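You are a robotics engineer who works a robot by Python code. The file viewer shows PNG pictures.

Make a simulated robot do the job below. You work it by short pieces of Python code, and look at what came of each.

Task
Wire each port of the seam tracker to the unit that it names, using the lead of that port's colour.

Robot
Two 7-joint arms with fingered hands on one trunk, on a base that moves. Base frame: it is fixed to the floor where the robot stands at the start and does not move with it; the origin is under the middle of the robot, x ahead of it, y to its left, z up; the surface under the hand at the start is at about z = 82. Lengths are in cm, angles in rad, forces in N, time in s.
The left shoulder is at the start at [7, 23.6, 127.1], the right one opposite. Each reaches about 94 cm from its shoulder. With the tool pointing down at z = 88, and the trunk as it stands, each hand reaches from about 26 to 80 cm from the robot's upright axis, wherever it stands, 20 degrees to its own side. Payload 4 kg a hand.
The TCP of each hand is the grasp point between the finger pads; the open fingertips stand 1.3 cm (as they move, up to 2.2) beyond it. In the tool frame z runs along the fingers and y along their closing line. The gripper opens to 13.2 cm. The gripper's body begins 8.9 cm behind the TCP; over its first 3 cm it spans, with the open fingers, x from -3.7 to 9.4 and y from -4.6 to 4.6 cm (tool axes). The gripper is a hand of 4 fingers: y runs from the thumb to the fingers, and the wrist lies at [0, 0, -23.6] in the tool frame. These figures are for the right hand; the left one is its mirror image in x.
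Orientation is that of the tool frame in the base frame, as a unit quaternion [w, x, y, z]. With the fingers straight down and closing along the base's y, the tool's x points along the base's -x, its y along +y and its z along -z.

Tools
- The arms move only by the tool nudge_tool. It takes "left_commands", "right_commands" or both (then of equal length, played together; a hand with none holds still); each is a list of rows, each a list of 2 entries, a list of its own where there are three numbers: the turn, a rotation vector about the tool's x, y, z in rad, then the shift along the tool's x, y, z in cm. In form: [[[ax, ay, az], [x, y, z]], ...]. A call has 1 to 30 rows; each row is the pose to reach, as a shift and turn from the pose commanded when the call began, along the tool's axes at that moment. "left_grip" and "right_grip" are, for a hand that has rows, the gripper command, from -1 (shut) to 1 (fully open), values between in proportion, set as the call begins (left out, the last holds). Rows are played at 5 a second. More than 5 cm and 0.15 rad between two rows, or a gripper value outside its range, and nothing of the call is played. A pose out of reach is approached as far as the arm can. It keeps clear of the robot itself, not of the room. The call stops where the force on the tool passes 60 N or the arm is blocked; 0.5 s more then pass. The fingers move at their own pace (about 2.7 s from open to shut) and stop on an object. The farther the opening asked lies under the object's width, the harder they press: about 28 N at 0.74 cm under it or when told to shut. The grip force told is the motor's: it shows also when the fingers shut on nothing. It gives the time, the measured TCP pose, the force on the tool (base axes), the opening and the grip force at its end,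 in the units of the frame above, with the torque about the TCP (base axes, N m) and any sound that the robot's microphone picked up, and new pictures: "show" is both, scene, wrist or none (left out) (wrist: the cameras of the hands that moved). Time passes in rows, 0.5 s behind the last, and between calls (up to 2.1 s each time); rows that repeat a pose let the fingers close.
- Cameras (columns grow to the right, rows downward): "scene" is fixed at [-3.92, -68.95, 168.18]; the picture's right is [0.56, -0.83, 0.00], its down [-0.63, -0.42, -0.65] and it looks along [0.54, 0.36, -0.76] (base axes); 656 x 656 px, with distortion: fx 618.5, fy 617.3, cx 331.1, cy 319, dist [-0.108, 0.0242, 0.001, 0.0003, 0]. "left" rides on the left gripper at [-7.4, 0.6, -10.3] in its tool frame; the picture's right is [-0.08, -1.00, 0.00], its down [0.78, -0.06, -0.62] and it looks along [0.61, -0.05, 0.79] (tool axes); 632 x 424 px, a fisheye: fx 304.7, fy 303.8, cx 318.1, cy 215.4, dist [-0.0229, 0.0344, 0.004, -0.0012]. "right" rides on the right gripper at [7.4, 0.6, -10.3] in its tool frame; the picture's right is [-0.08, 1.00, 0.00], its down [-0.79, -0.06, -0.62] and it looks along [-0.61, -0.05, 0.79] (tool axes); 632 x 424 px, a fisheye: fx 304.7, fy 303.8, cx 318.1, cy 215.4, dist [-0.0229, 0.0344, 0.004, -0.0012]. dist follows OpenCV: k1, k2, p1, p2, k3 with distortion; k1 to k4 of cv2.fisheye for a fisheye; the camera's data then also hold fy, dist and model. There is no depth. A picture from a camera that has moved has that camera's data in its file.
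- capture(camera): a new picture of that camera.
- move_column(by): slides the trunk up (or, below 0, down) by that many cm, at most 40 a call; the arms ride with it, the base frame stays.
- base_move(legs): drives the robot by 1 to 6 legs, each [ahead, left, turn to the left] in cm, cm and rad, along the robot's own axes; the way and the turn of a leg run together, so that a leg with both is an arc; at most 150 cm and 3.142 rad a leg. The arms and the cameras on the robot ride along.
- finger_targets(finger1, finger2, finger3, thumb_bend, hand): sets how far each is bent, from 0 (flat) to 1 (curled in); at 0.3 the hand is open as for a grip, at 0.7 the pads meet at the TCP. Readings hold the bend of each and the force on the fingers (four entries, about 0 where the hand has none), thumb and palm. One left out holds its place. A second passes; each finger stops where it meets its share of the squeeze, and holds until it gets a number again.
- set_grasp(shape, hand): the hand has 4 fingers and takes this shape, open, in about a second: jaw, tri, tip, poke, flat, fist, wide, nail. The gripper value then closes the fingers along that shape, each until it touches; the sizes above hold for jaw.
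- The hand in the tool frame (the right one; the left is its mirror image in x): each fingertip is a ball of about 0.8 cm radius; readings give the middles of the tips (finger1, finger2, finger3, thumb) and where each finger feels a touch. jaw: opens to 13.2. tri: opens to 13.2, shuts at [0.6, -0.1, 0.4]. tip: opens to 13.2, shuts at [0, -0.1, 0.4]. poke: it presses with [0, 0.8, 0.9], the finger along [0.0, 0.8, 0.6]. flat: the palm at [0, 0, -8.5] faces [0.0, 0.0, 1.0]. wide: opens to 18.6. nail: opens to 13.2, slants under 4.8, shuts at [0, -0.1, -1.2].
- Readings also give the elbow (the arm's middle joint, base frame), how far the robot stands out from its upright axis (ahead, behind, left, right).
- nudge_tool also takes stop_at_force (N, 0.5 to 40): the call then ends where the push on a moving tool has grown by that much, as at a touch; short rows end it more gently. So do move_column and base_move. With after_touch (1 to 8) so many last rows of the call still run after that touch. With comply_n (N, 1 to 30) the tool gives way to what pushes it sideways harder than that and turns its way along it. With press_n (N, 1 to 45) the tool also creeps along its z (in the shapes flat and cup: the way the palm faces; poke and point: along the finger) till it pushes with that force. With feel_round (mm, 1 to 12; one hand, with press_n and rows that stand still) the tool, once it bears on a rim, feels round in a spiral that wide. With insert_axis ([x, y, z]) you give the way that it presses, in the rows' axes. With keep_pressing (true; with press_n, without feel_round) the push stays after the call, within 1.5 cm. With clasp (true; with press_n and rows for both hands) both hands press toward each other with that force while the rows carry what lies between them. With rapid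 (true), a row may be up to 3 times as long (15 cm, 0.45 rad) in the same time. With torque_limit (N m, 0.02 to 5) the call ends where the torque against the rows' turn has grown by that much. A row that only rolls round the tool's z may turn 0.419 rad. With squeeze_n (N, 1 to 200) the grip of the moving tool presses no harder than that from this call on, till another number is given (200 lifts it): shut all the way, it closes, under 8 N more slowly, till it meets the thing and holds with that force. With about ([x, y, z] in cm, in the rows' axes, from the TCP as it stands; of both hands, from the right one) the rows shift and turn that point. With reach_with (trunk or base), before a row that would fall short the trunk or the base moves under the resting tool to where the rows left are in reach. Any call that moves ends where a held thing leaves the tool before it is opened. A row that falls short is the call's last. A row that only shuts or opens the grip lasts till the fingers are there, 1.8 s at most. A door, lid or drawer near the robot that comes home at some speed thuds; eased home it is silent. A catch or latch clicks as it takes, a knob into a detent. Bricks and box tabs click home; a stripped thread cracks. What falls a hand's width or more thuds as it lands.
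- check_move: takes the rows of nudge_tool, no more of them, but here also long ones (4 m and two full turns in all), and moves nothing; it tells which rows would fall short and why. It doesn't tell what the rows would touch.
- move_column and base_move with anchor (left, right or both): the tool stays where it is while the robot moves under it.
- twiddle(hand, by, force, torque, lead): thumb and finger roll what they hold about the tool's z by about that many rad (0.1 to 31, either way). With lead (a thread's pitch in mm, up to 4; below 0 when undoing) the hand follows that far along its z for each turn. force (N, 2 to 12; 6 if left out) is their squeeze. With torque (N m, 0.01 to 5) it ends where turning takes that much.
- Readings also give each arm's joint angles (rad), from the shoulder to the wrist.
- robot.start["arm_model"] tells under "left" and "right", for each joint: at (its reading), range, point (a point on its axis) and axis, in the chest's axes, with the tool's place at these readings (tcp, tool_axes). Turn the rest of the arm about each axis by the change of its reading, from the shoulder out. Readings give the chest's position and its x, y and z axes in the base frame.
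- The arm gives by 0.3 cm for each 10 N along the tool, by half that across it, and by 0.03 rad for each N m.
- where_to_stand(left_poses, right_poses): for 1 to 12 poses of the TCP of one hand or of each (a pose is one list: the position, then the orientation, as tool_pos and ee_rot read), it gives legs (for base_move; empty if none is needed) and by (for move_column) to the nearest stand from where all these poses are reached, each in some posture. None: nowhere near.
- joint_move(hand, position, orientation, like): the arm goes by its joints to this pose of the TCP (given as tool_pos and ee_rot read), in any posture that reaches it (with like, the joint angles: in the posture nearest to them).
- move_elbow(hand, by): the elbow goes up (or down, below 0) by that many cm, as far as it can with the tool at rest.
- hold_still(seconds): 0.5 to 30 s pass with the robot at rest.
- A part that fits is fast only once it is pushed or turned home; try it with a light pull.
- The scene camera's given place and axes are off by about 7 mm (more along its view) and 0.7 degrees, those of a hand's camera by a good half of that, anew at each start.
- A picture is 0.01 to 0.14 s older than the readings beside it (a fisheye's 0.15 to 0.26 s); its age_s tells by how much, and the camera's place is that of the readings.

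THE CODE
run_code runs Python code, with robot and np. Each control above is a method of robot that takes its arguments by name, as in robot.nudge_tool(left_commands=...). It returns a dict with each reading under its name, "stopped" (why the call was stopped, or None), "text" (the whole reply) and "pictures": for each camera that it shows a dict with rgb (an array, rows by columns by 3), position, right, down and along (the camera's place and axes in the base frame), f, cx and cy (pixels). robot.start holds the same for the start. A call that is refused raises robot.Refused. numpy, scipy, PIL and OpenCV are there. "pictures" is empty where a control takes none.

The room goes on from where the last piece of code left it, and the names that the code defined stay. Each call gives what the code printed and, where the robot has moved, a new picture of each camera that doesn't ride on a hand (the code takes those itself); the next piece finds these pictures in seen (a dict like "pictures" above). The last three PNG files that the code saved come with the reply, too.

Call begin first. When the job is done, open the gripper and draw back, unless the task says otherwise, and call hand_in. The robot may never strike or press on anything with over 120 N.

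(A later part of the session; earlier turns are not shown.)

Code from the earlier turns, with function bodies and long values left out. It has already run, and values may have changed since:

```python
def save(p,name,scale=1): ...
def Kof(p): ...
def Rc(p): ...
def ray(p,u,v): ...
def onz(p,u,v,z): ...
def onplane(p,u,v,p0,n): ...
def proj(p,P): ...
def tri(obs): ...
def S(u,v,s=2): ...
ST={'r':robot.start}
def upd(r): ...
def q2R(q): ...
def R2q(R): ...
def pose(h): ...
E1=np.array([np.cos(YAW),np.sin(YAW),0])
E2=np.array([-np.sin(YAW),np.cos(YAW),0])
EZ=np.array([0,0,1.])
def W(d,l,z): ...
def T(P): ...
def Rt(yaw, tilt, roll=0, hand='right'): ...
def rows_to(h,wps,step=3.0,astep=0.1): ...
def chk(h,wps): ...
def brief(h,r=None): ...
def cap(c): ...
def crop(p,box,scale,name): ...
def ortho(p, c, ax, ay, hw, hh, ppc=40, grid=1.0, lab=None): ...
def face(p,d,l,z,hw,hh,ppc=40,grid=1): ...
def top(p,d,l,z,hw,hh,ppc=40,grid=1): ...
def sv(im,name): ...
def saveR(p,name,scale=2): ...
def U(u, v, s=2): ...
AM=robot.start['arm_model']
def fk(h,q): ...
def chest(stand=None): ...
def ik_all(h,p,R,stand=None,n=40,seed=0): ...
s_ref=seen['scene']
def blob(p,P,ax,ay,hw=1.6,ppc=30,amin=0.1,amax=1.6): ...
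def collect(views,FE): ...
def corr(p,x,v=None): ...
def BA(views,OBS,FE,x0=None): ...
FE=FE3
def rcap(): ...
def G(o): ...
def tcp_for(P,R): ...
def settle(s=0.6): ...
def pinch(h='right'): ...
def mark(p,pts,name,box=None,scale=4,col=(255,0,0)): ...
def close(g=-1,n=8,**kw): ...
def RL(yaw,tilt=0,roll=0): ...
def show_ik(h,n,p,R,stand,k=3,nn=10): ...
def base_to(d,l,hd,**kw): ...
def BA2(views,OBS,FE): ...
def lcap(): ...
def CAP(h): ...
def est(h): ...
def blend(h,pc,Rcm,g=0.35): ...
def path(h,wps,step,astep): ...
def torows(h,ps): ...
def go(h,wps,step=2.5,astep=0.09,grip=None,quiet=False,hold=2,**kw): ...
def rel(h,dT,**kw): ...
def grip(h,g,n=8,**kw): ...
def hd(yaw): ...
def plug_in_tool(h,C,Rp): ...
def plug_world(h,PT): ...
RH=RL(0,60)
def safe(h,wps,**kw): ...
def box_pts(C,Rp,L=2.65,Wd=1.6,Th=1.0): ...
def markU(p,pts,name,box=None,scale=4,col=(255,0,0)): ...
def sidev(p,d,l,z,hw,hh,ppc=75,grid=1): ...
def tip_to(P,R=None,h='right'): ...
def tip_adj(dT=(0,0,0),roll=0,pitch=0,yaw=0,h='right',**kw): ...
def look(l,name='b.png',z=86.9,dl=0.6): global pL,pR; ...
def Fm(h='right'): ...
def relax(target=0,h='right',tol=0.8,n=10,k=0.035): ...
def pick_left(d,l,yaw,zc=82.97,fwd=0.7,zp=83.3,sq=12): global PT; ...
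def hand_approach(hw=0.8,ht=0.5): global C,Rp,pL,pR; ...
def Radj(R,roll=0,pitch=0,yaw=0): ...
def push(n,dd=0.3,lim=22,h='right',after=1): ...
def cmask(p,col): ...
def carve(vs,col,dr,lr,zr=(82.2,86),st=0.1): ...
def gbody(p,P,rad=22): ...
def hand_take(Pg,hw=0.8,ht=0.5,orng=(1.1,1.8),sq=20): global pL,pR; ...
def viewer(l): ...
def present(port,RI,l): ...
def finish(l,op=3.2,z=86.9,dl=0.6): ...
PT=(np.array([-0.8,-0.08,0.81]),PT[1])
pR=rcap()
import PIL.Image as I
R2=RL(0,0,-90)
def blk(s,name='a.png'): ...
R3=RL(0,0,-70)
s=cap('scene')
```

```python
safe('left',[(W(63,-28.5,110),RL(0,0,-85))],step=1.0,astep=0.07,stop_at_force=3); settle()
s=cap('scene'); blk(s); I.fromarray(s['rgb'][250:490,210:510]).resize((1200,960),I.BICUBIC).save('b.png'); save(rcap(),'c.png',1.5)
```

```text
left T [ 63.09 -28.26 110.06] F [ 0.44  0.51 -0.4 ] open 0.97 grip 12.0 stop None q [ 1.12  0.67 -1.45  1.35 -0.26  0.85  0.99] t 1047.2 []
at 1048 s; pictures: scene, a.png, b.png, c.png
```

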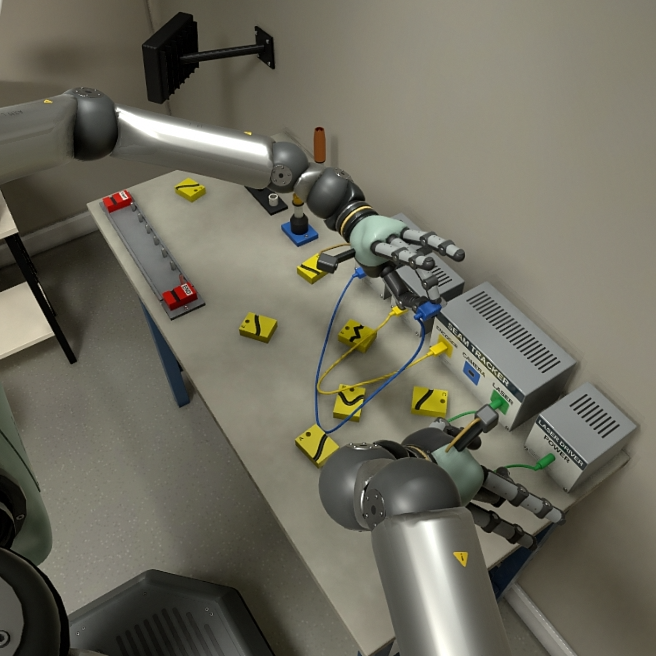

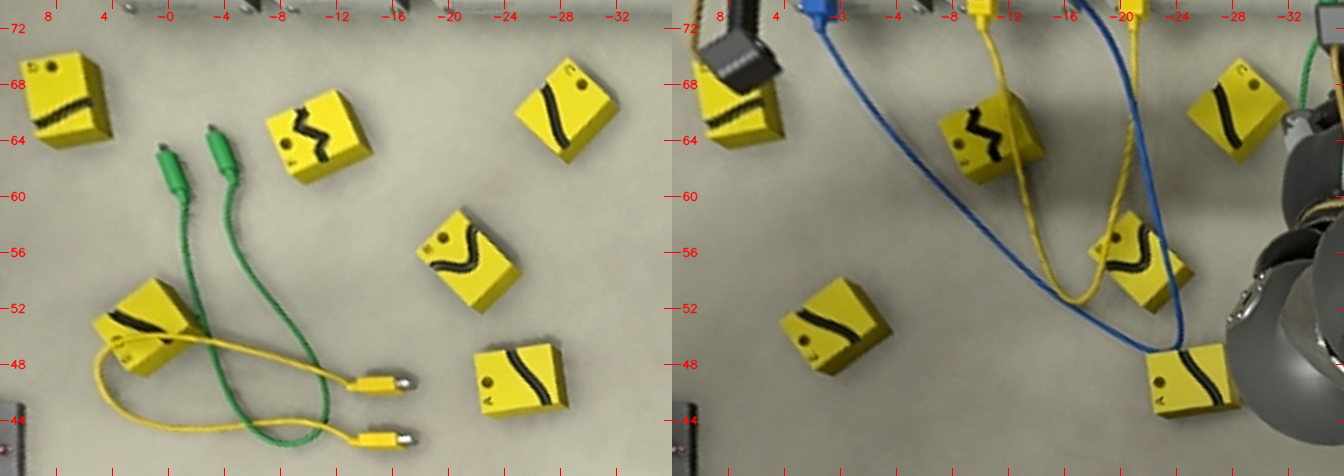

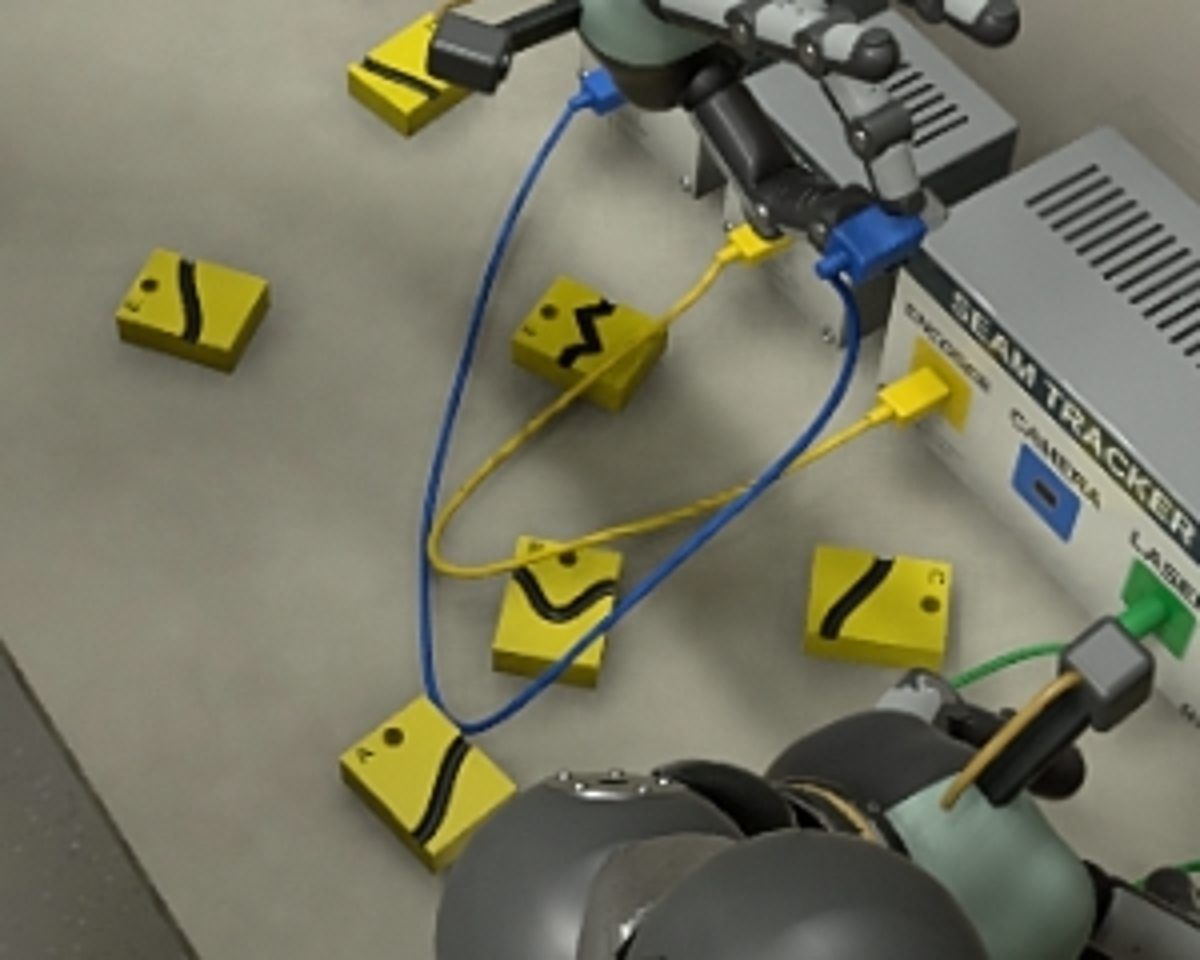

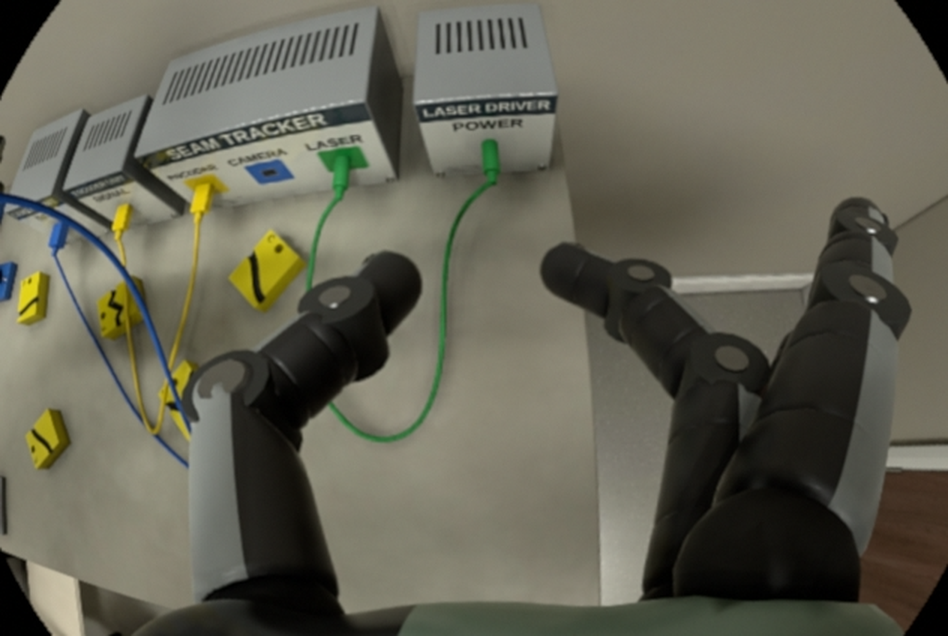

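```python
for Hh in [(63,-29,110),(64,-29,107),(64,-29,104)]:
    H=W(*Hh); Pg=H-E1*0.7; c=np.array(Hh,float)
    print(Hh,chk('right',[(W(c[0]-7,c[1]-13,c[2]+5),RH),(tcp_for(Pg-RH[:,2]*5,RH),RH),(tcp_for(Pg,RH),RH),(tcp_for(FE['b']-E1*9+EZ*4,RH),RH),(tcp_for(FE['b']-E1*2,RH),RH)])[:300])
    for o in ik_all('right',tcp_for(Pg-RH[:,2]*5,RH),RH,n=10)[:3]: print(o)
print(AM['right']['range'])
```

```text
(63, -29, 110) every row is in reach
right fingertips at the last pose, as now bent (base frame): [[51.0, -65.0, 89.5], [54.4, -57.9, 86.6], [49.0, -64.0, 85.4], [56.2, -53.3, 86.7]]
(np.float64(0.2714659975461675), array([ 1.26,  0.46, -1.8 ,  2.19,  0.72, -1.74,  2.63]), array([ 39.57, -63.46, 125.47]))
(np.float64(0.08846897709863111), array([ 0.61,  0.27, -0.83,  2.17, -0.95, -1.76, -2.91]), array([ 30.  , -57.88, 109.26]))
(np.float64(8.570921750106208e-14), array([ 0.12, -0.4 , -0.75,  2.13,  1.47, -0.77,  0.41]), array([ 14.72, -35.36, 105.4 ]))
(64, -29, 107) every row is in reach
right fingertips at the last pose, as now bent (base frame): [[51.0, -65.0, 89.5], [54.4, -57.9, 86.6], [49.0, -64.0, 85.4], [56.2, -53.3, 86.7]]
(np.float64(0.3389447070545797), array([ 1.25,  0.44, -1.88,  2.12,  0.8 , -1.67,  2.62]), array([ 39.6 , -62.99, 125.01]))
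(np.float64(0.2751866628601798), array([ 0.72,  0.35, -0.99,  2.11, -0.96, -1.68, -2.73]), array([ 32.12, -60.42, 111.94]))
(np.float64(0.07441307516126638), array([ 0.09, -0.33, -0.74,  2.07,  1.34, -0.79,  0.59]), array([ 14.02, -37.75, 104.19]))
(64, -29, 104) every row is in reach
right fingertips at the last pose, as now bent (base frame): [[51.0, -65.0, 89.5], [54.4, -57.9, 86.6], [49.0, -64.0, 85.4], [56.2, -53.3, 86.7]]
(np.float64(0.3745272580577741), array([ 0.83,  0.41, -1.18,  2.06, -0.94, -1.63, -2.55]), array([ 34.06, -62.02, 114.74]))
(np.float64(0.35443897233413724), array([ 1.26,  0.42, -1.98,  2.07,  0.87, -1.63,  2.65]), array([ 39.86, -62.24, 124.95]))
(np.float64(0.17087305912122464), array([ 0.07, -0.23, -0.77,  2.03,  1.27, -0.79,  0.77]), array([ 13.43, -40.85, 103.  ]))
[[-1.15192, 2.96706], [-0.40143, 2.56563], [-2.56563, 2.56563], [0.03491, 2.51327], [-1.46608, 1.46608], [-2.00713, 2.00713], [-3.00197, 3.00197]]
at 1048 s; pictures: scene
```

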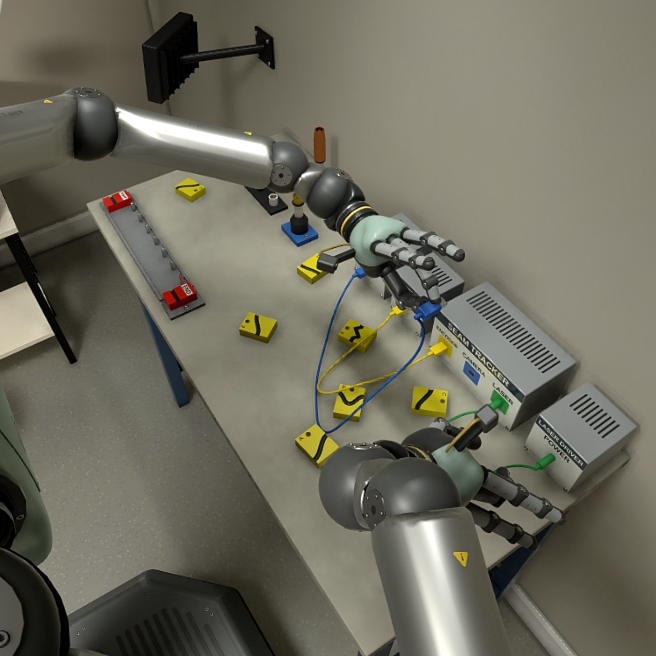

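```python
H=W(65,-29,105)
safe('left',[(H-R2@PT[0],R2)],step=1.0,astep=0.07,stop_at_force=3); settle()
s=cap('scene'); blk(s,'c.png')
hand_approach(hw=0.8,ht=0.62)
```

```text
left T [ 65.64 -28.06 105.01] F [ 0.21 -0.24 -0.4 ] open 0.97 grip 12.4 stop None q [ 1.04  0.52 -1.46  1.03 -0.2   1.05  0.92] t 1051.2 []
C [ 64.96 -28.97 104.98]
right T [ 59.62 -29.03 107.61] F [ 0.03 -0.32 -0.1 ] open 2.84 grip 0.1 stop None q [ 0.75  0.32 -1.01  2.03 -1.22 -1.67 -2.45] t 1061.7 []
at 1062 s; pictures: scene, c.png, a.png, b.png
```

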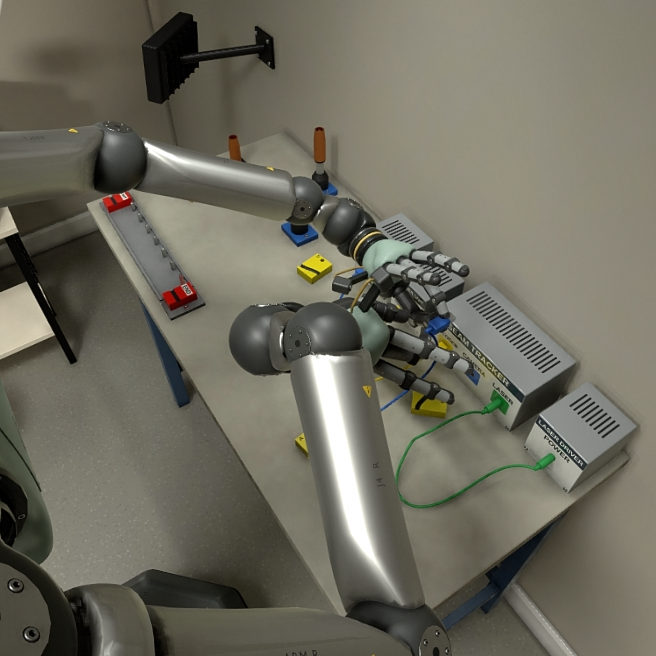

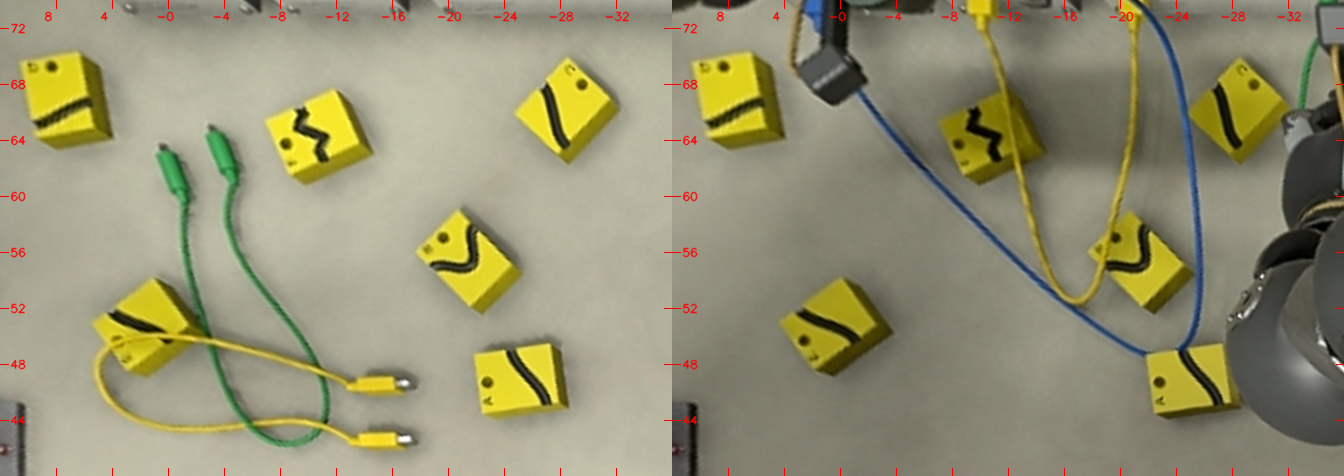

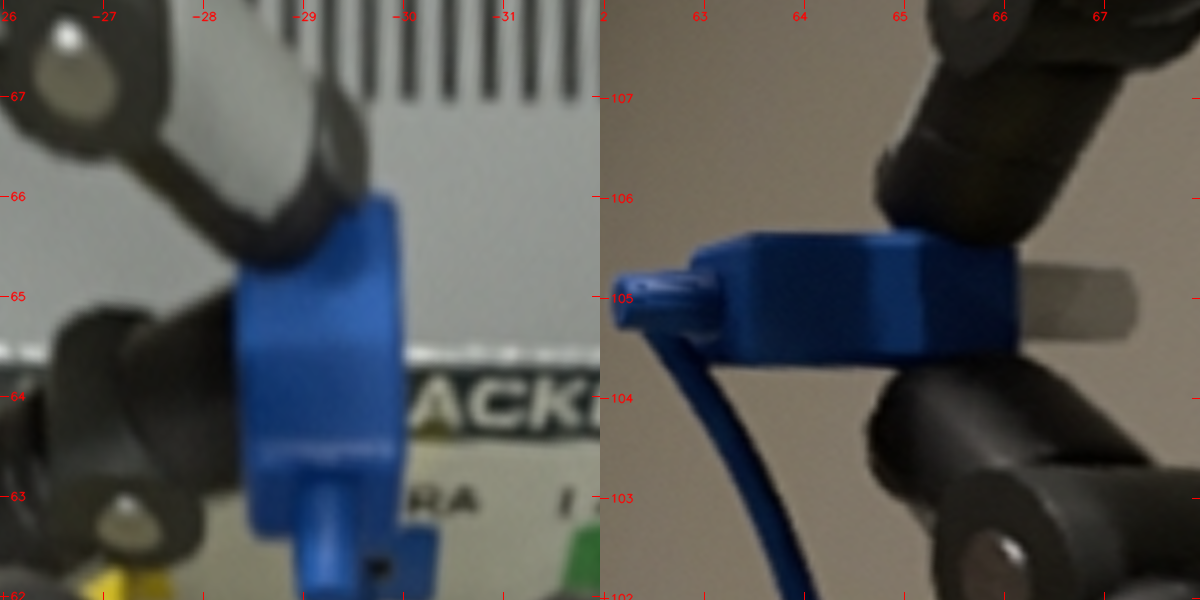

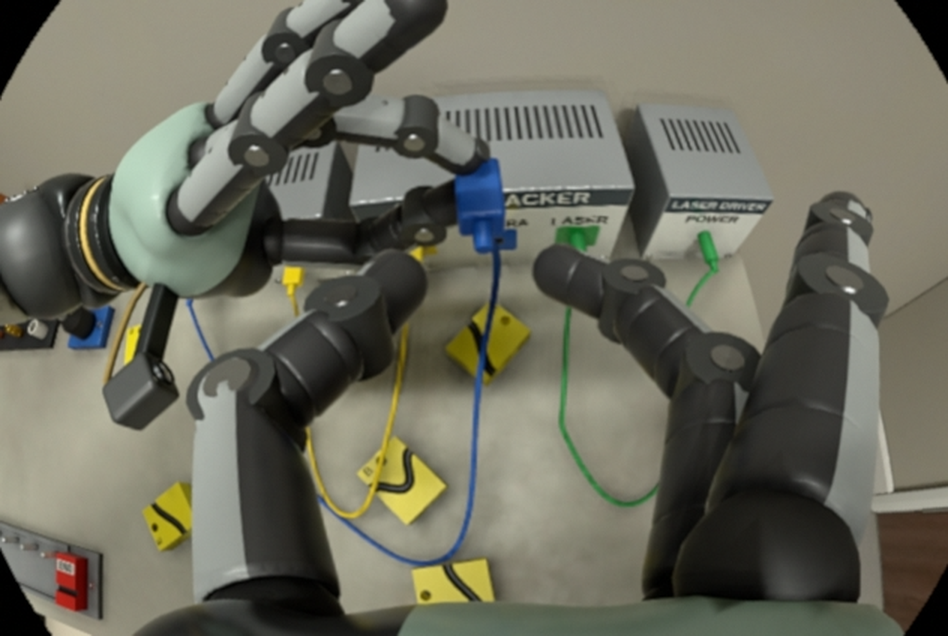

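```python
hand_take(W(64.18,-29.17,105.0),0.8,0.62,orng=(1.1,1.8)); save(pR,'c.png',1.5)
```

```text
right T [ 63.73 -29.29 105.23] F [-0.3  0.2 -0.6] open 2.84 grip 0.1 stop None q [ 1.09  0.38 -1.38  1.88 -1.15 -1.45 -2.17] t 1065.6 []
[ 64.19 -29.19 105.01] [0.0, 0.0, 0.0, 0.0, 0.0, 0.1] [0.1, 11.5, 0.0, 0.0, 11.4, 0.1]
right T [ 63.75 -29.24 105.21] F [1.17 1.58 0.2 ] open 1.17 grip 20.4 stop None q [ 1.09  0.38 -1.38  1.88 -1.15 -1.45 -2.17] t 1069.2 []
[[2.29, 7.93, 0.32], [0.02, 1.2, 0.5], [-2.36, 8.15, 0.33], [0.04, -1.62, 0.33]] [0.0, 18.5, 0.0, 0.0, 19.9, 0.1] [None, [-0.03, 0.82, 0.51], None, [-0.02, -0.9, 0.47]]
[0.1, 11.3, 0.0, 0.0, 10.6, 0.0] [-1.59 -1.11  0.1 ]
left T [ 65.68 -28.02 105.16] F [-0.13  0.05  0.4 ] open 3.79 grip 0.0 stop None q [ 1.04  0.52 -1.46  1.04 -0.2   1.04  0.92] t 1073.0 []
[[-2.37, 10.1, -1.08], [-0.01, 2.59, 0.51], [2.32, 10.32, -1.29], [0.0, -2.9, 0.45]] [0.1, 0.1, 0.1, 0.1, 0.0, 0.0] None
left T [ 67.26 -23.69 105.29] F [-0.26  0.11 -0.2 ] open 3.79 grip 0.2 stop None q [ 1.07  0.53 -1.47  0.93 -0.22  1.16  0.92] t 1075.7 []
[0.2, 19.6, 0.1, 0.0, 19.6, 0.0] [None, [-0.14, 0.82, 0.51], None, [0.02, -0.96, 0.46]]
at 1078 s; pictures: scene, a.png, b.png, c.png
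```

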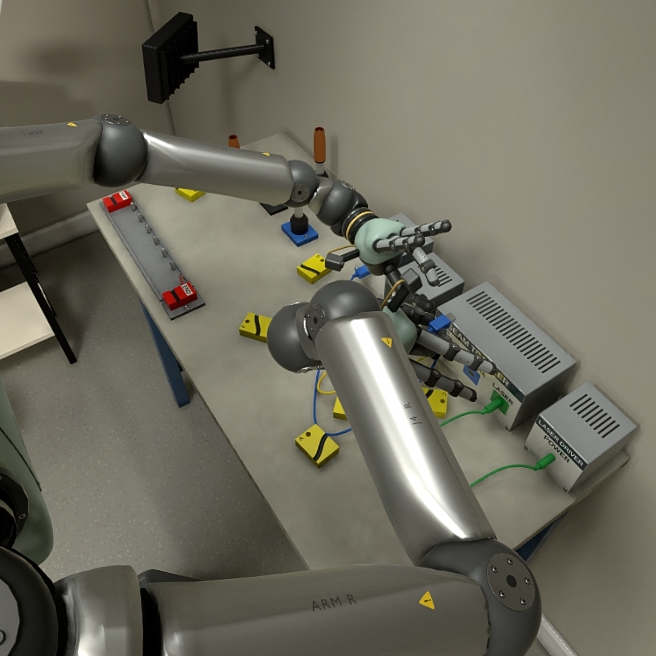

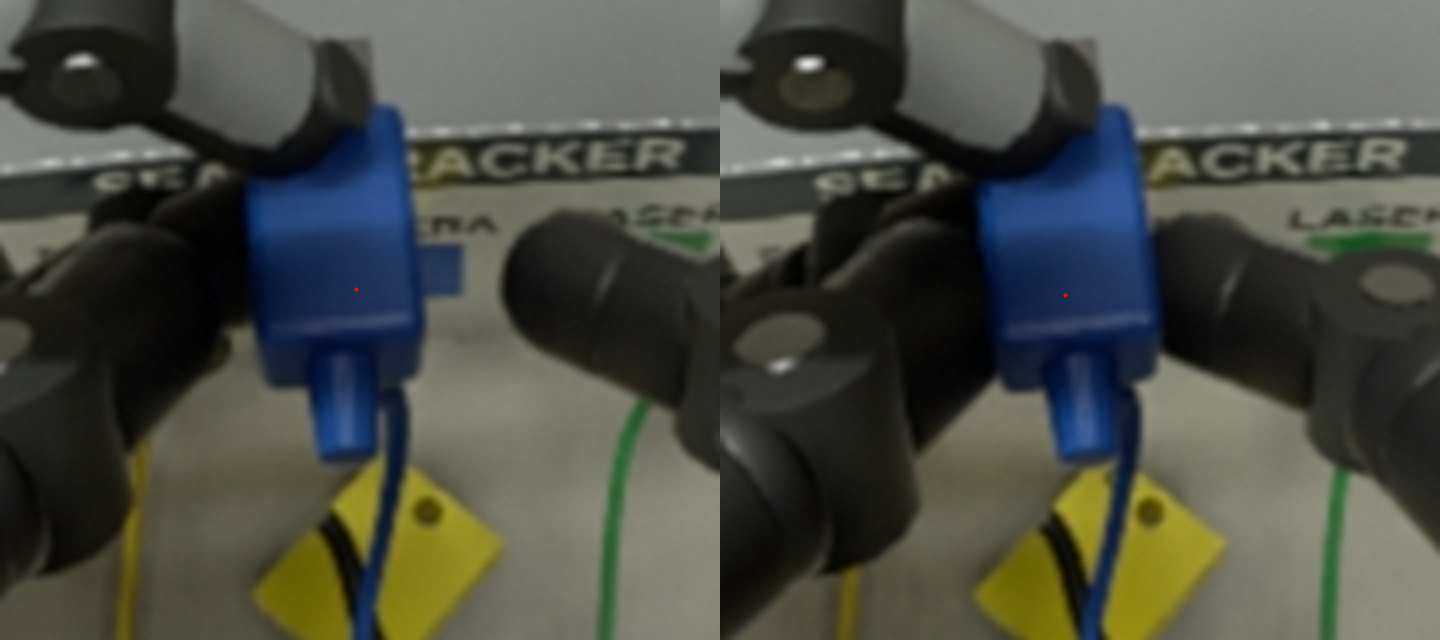

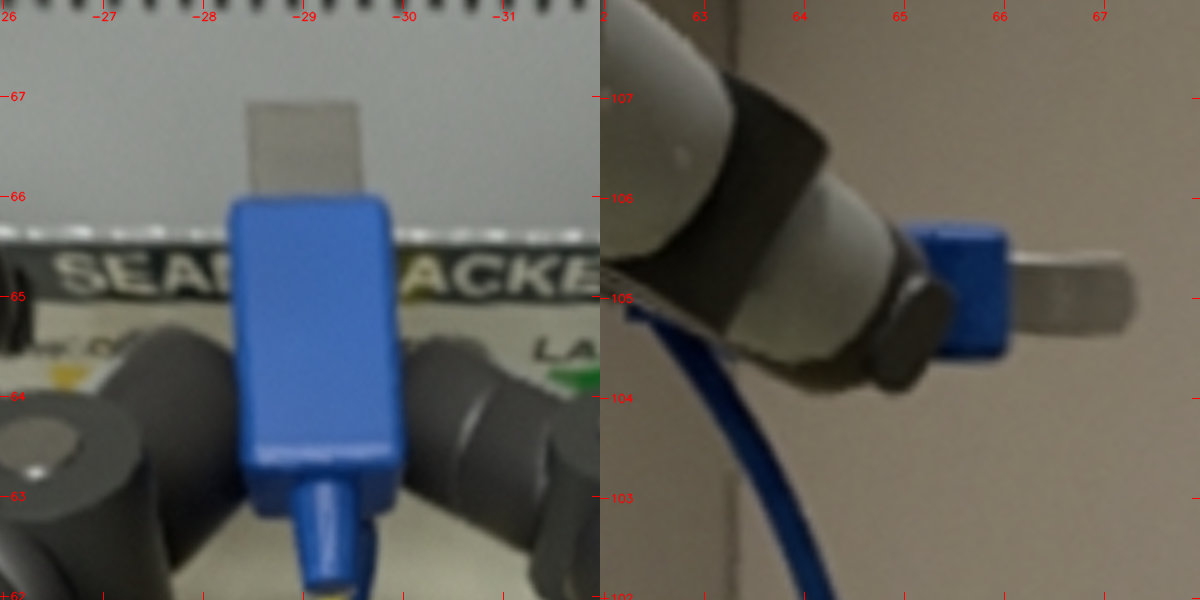

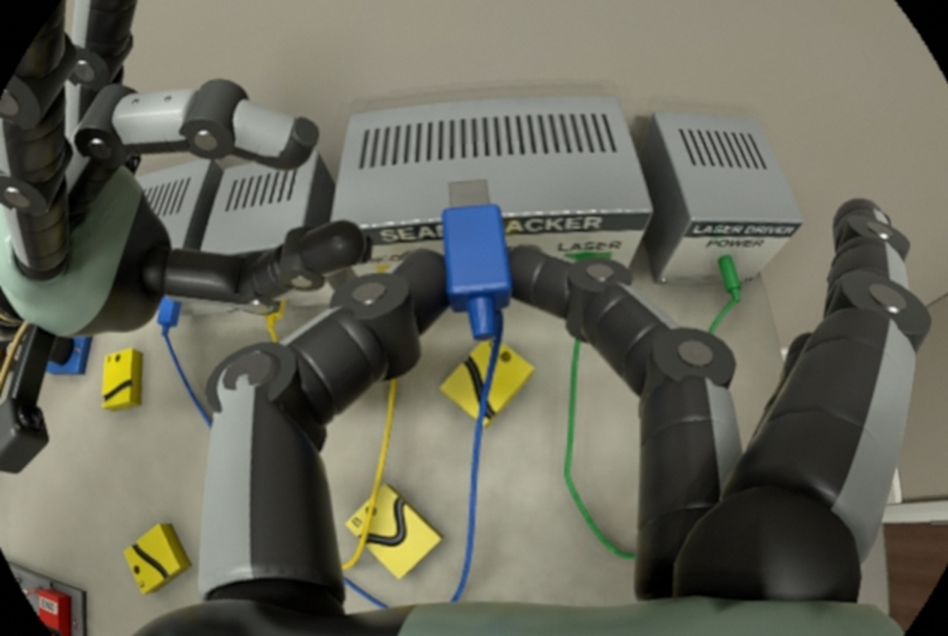

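```python
TIP=plug_in_tool('right',W(67.3,-28.99,105.05),np.array([E1,E2,EZ]).T)
safe('left',[(W(65,-15,105),RL(0,0,-80)),(W(62,-7,104),RL(-40,10,-35)),(W(65,-9,99),RL(-85,22))],step=2,astep=0.09,grip=G(9),stop_at_force=6)
RI=Radj(RH,yaw=-3.0); port=FE['b']
safe('right',[tip_to(W(71.5,-29.4,101),RI),tip_to(W(72.8,-29.46,95),RI)],step=0.8,stop_at_force=3); settle()
s=cap('scene'); blk(s,'c.png'); save(rcap(),'a.png',1.5); save(lcap(),'b.png',1.5)
```

```text
left T [65.03 -8.99 98.89] F [ 0.2  -0.46  1.  ] open 8.74 grip 0.0 stop None q [ 1.76  0.58 -2.21  1.36 -0.75  0.5  -0.58] t 1087.6 []
right T [ 69.33 -29.55  95.31] F [-0.4  0.7  0.5] open 10.7 grip 19.2 stop None q [ 1.36  0.24 -2.    1.55 -0.58 -1.2  -2.15] t 1093.3 []
at 1094 s; pictures: scene, c.png, a.png, b.png
```

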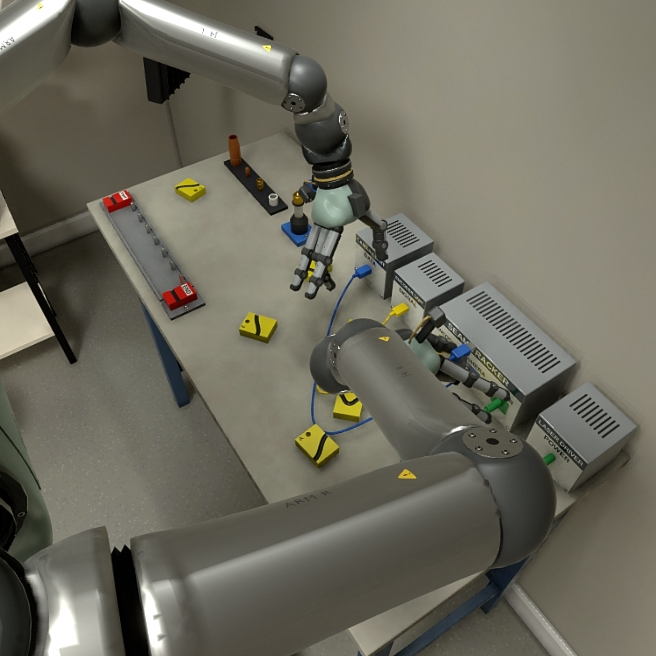

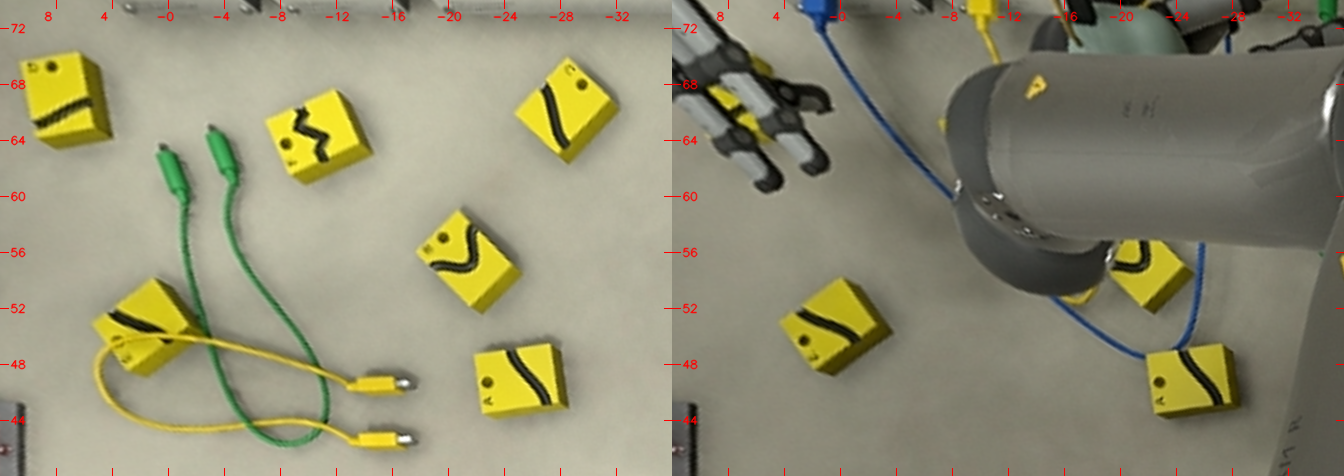

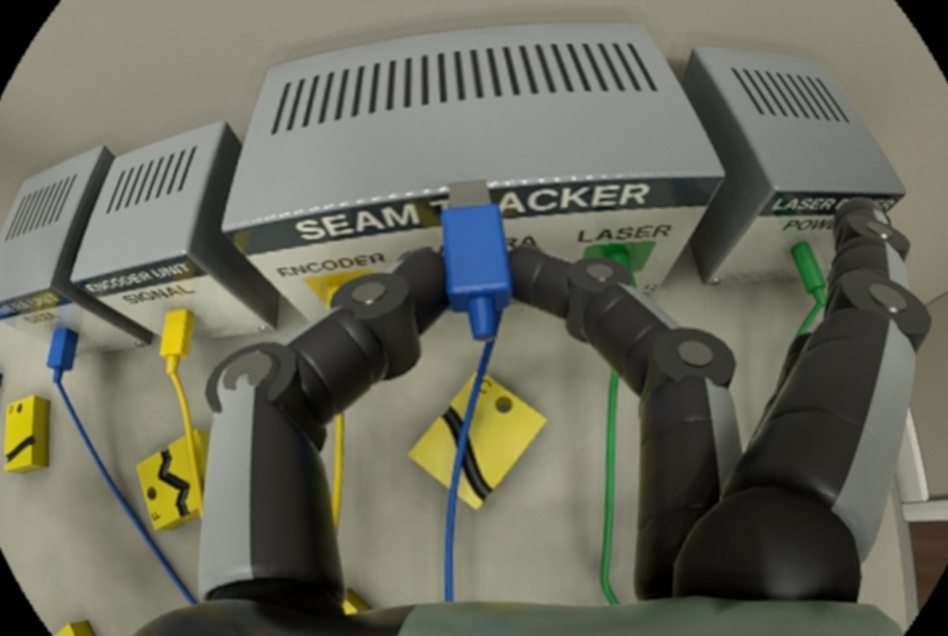

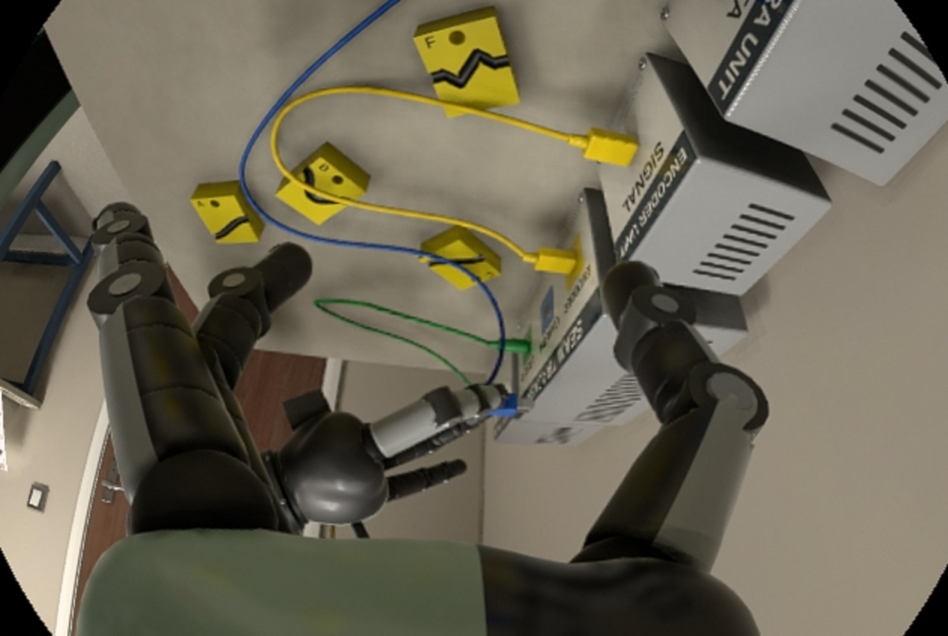

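```python
safe('right',[tip_to(W(72.8,-30.5,91),RI)],step=0.5,stop_at_force=3); settle()
s=cap('scene'); blk(s,'c.png'); save(rcap(),'a.png',1.5); save(lcap(),'b.png',1.5)
```

```text
right T [ 69.4  -30.46  91.28] F [ 0.17 -0.15  0.3 ] open 10.7 grip 19.5 stop None q [ 1.35  0.19 -2.14  1.48 -0.46 -1.16 -2.13] t 1096.3 []
at 1097 s; pictures: scene, c.png, a.png, b.png
```

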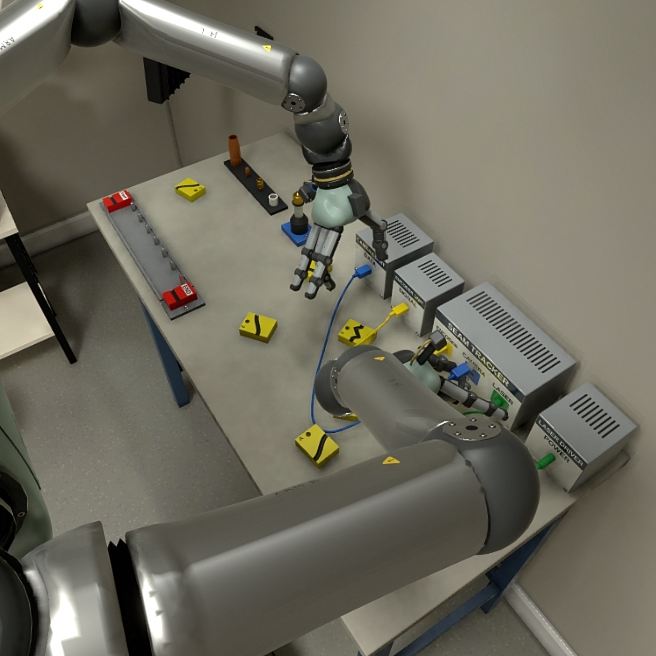

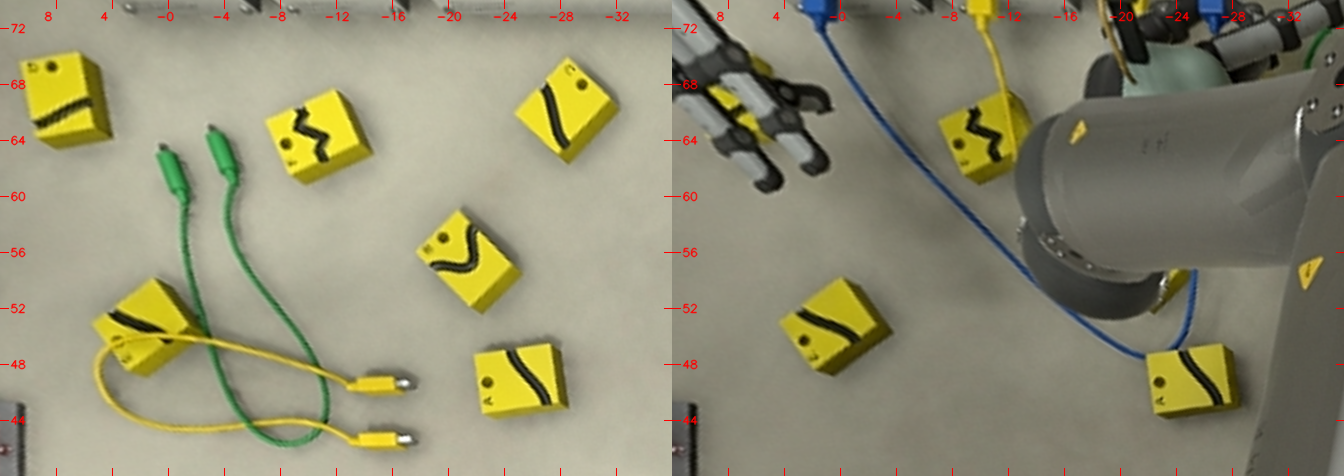

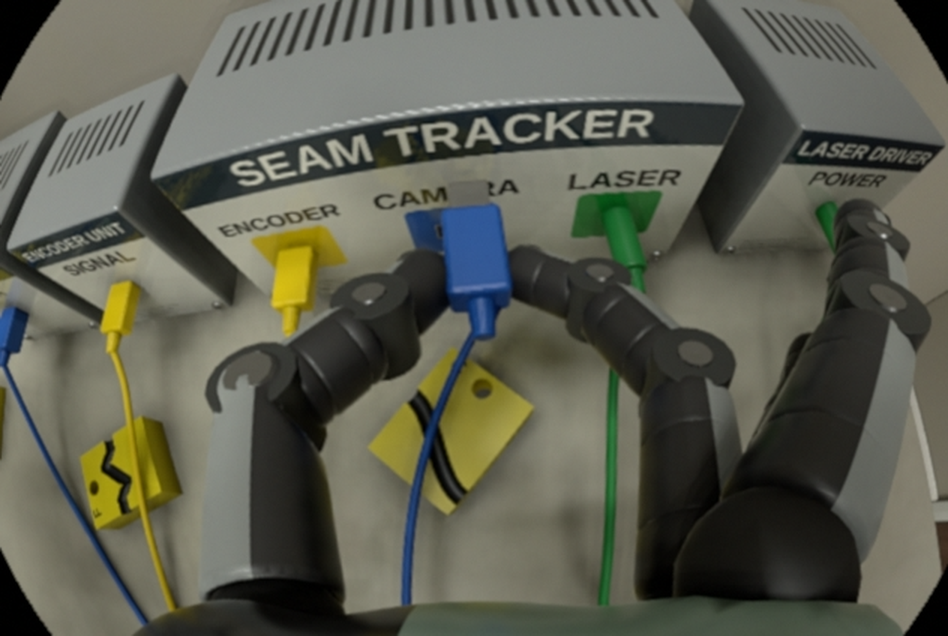

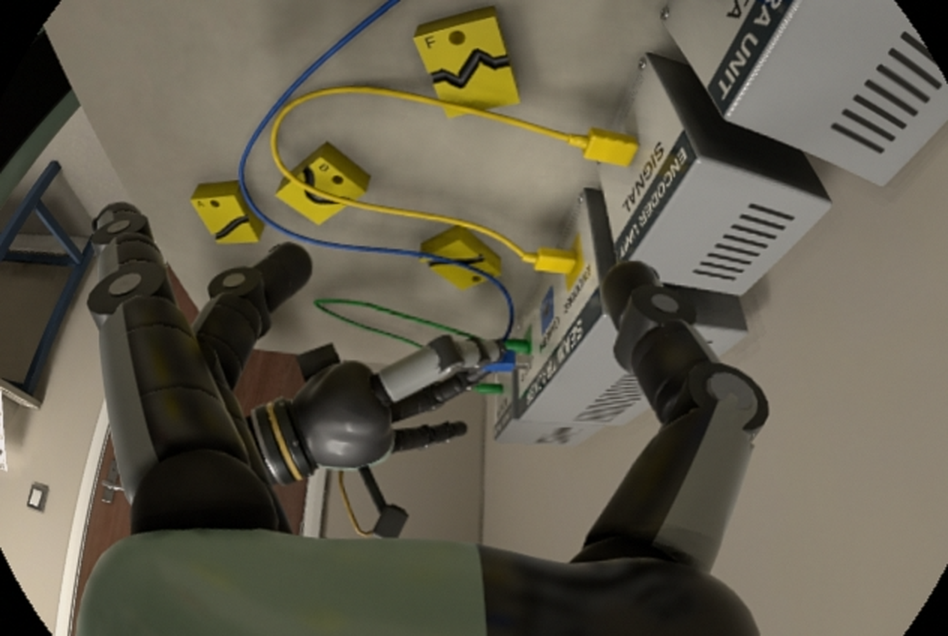

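```python
safe('left',[(W(62,6,104),RL(-85,22))],step=2,stop_at_force=6)
safe('right',[tip_to(W(72.5,-30,99),RI),tip_to(W(70,-27,110),RI),tip_to(W(67,-17,113),RI)],step=1.0,stop_at_force=4); settle()
s=cap('scene'); blk(s,'c.png'); save(rcap(),'a.png',1.5); save(lcap(),'b.png',1.5)
```

```text
left T [ 61.94   6.14 104.12] F [-0.44 -0.51  0.8 ] open 8.74 grip 0.0 stop None q [ 1.87  0.88 -2.18  1.37 -0.99  0.58 -0.92] t 1104.1 []
right T [ 63.58 -17.09 113.17] F [-0.06 -0.89 -1.  ] open 10.7 grip 18.8 stop None q [ 0.89 -0.06 -0.99  1.66 -1.14 -1.78 -2.56] t 1118.0 []
at 1119 s; pictures: scene, c.png, a.png, b.png
```

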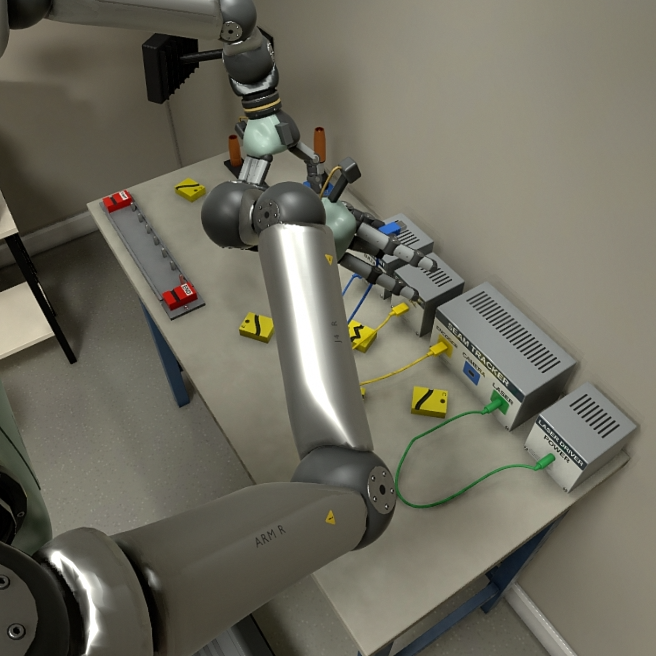

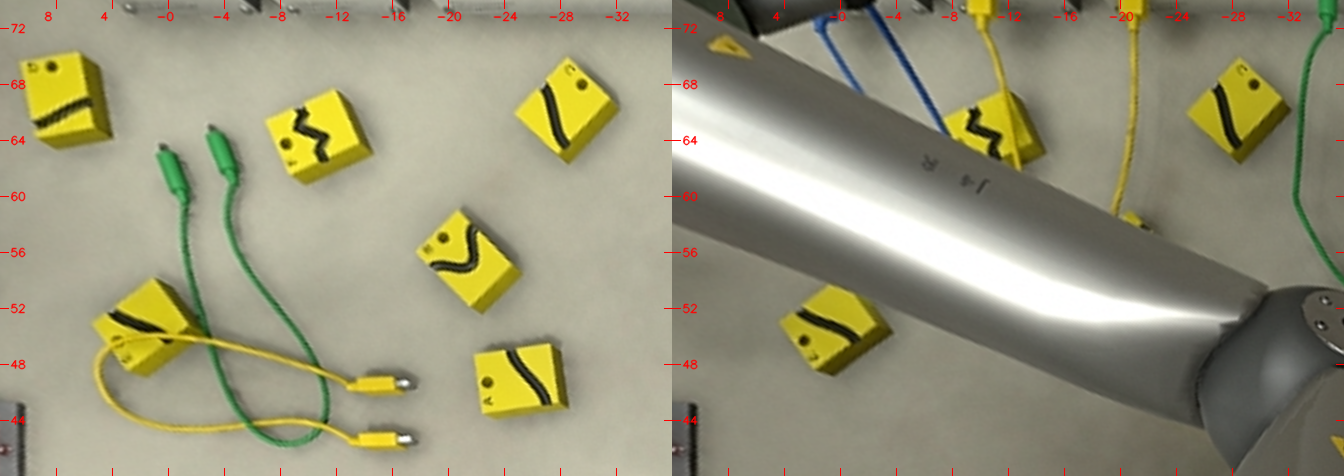

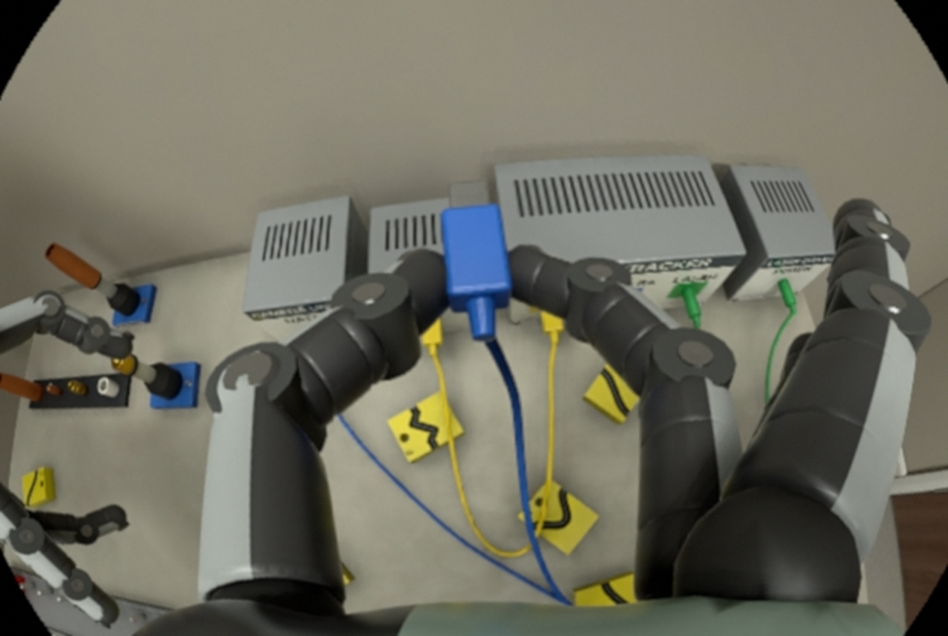

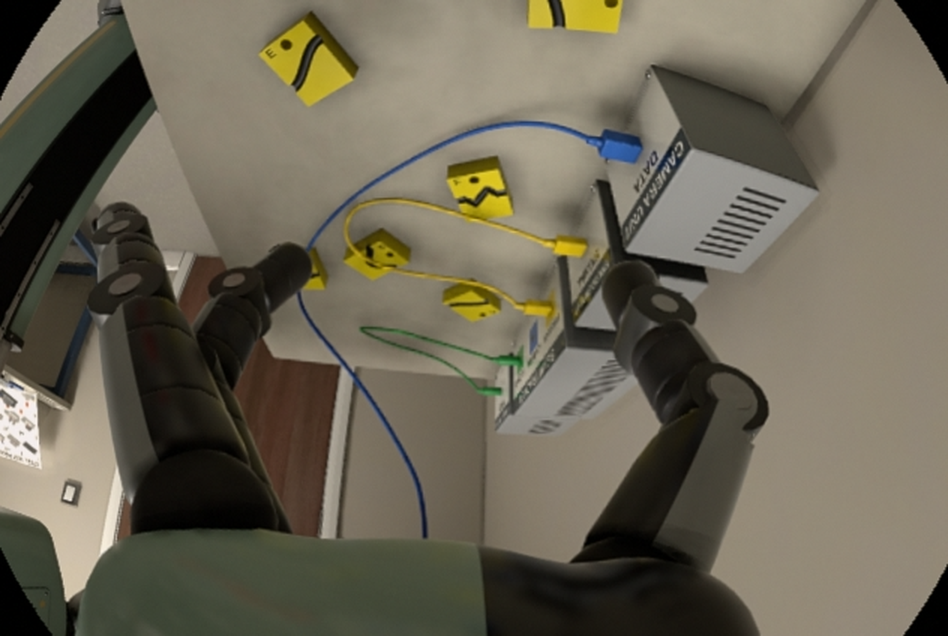

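```python
safe('right',[tip_to(W(66,-15,107),RI),tip_to(W(66,-15,101),RI)],step=0.8,stop_at_force=4); settle()
s=cap('scene'); blk(s,'c.png'); save(rcap(),'a.png',1.5); save(lcap(),'b.png',1.5)
```

```text
right T [ 62.56 -14.94 100.95] F [-0.26  0.11 -0.2 ] open 10.7 grip 18.8 stop None q [ 1.08 -0.04 -1.52  1.46 -0.97 -1.54 -2.2 ] t 1124.2 []
at 1125 s; pictures: scene, c.png, a.png, b.png
```

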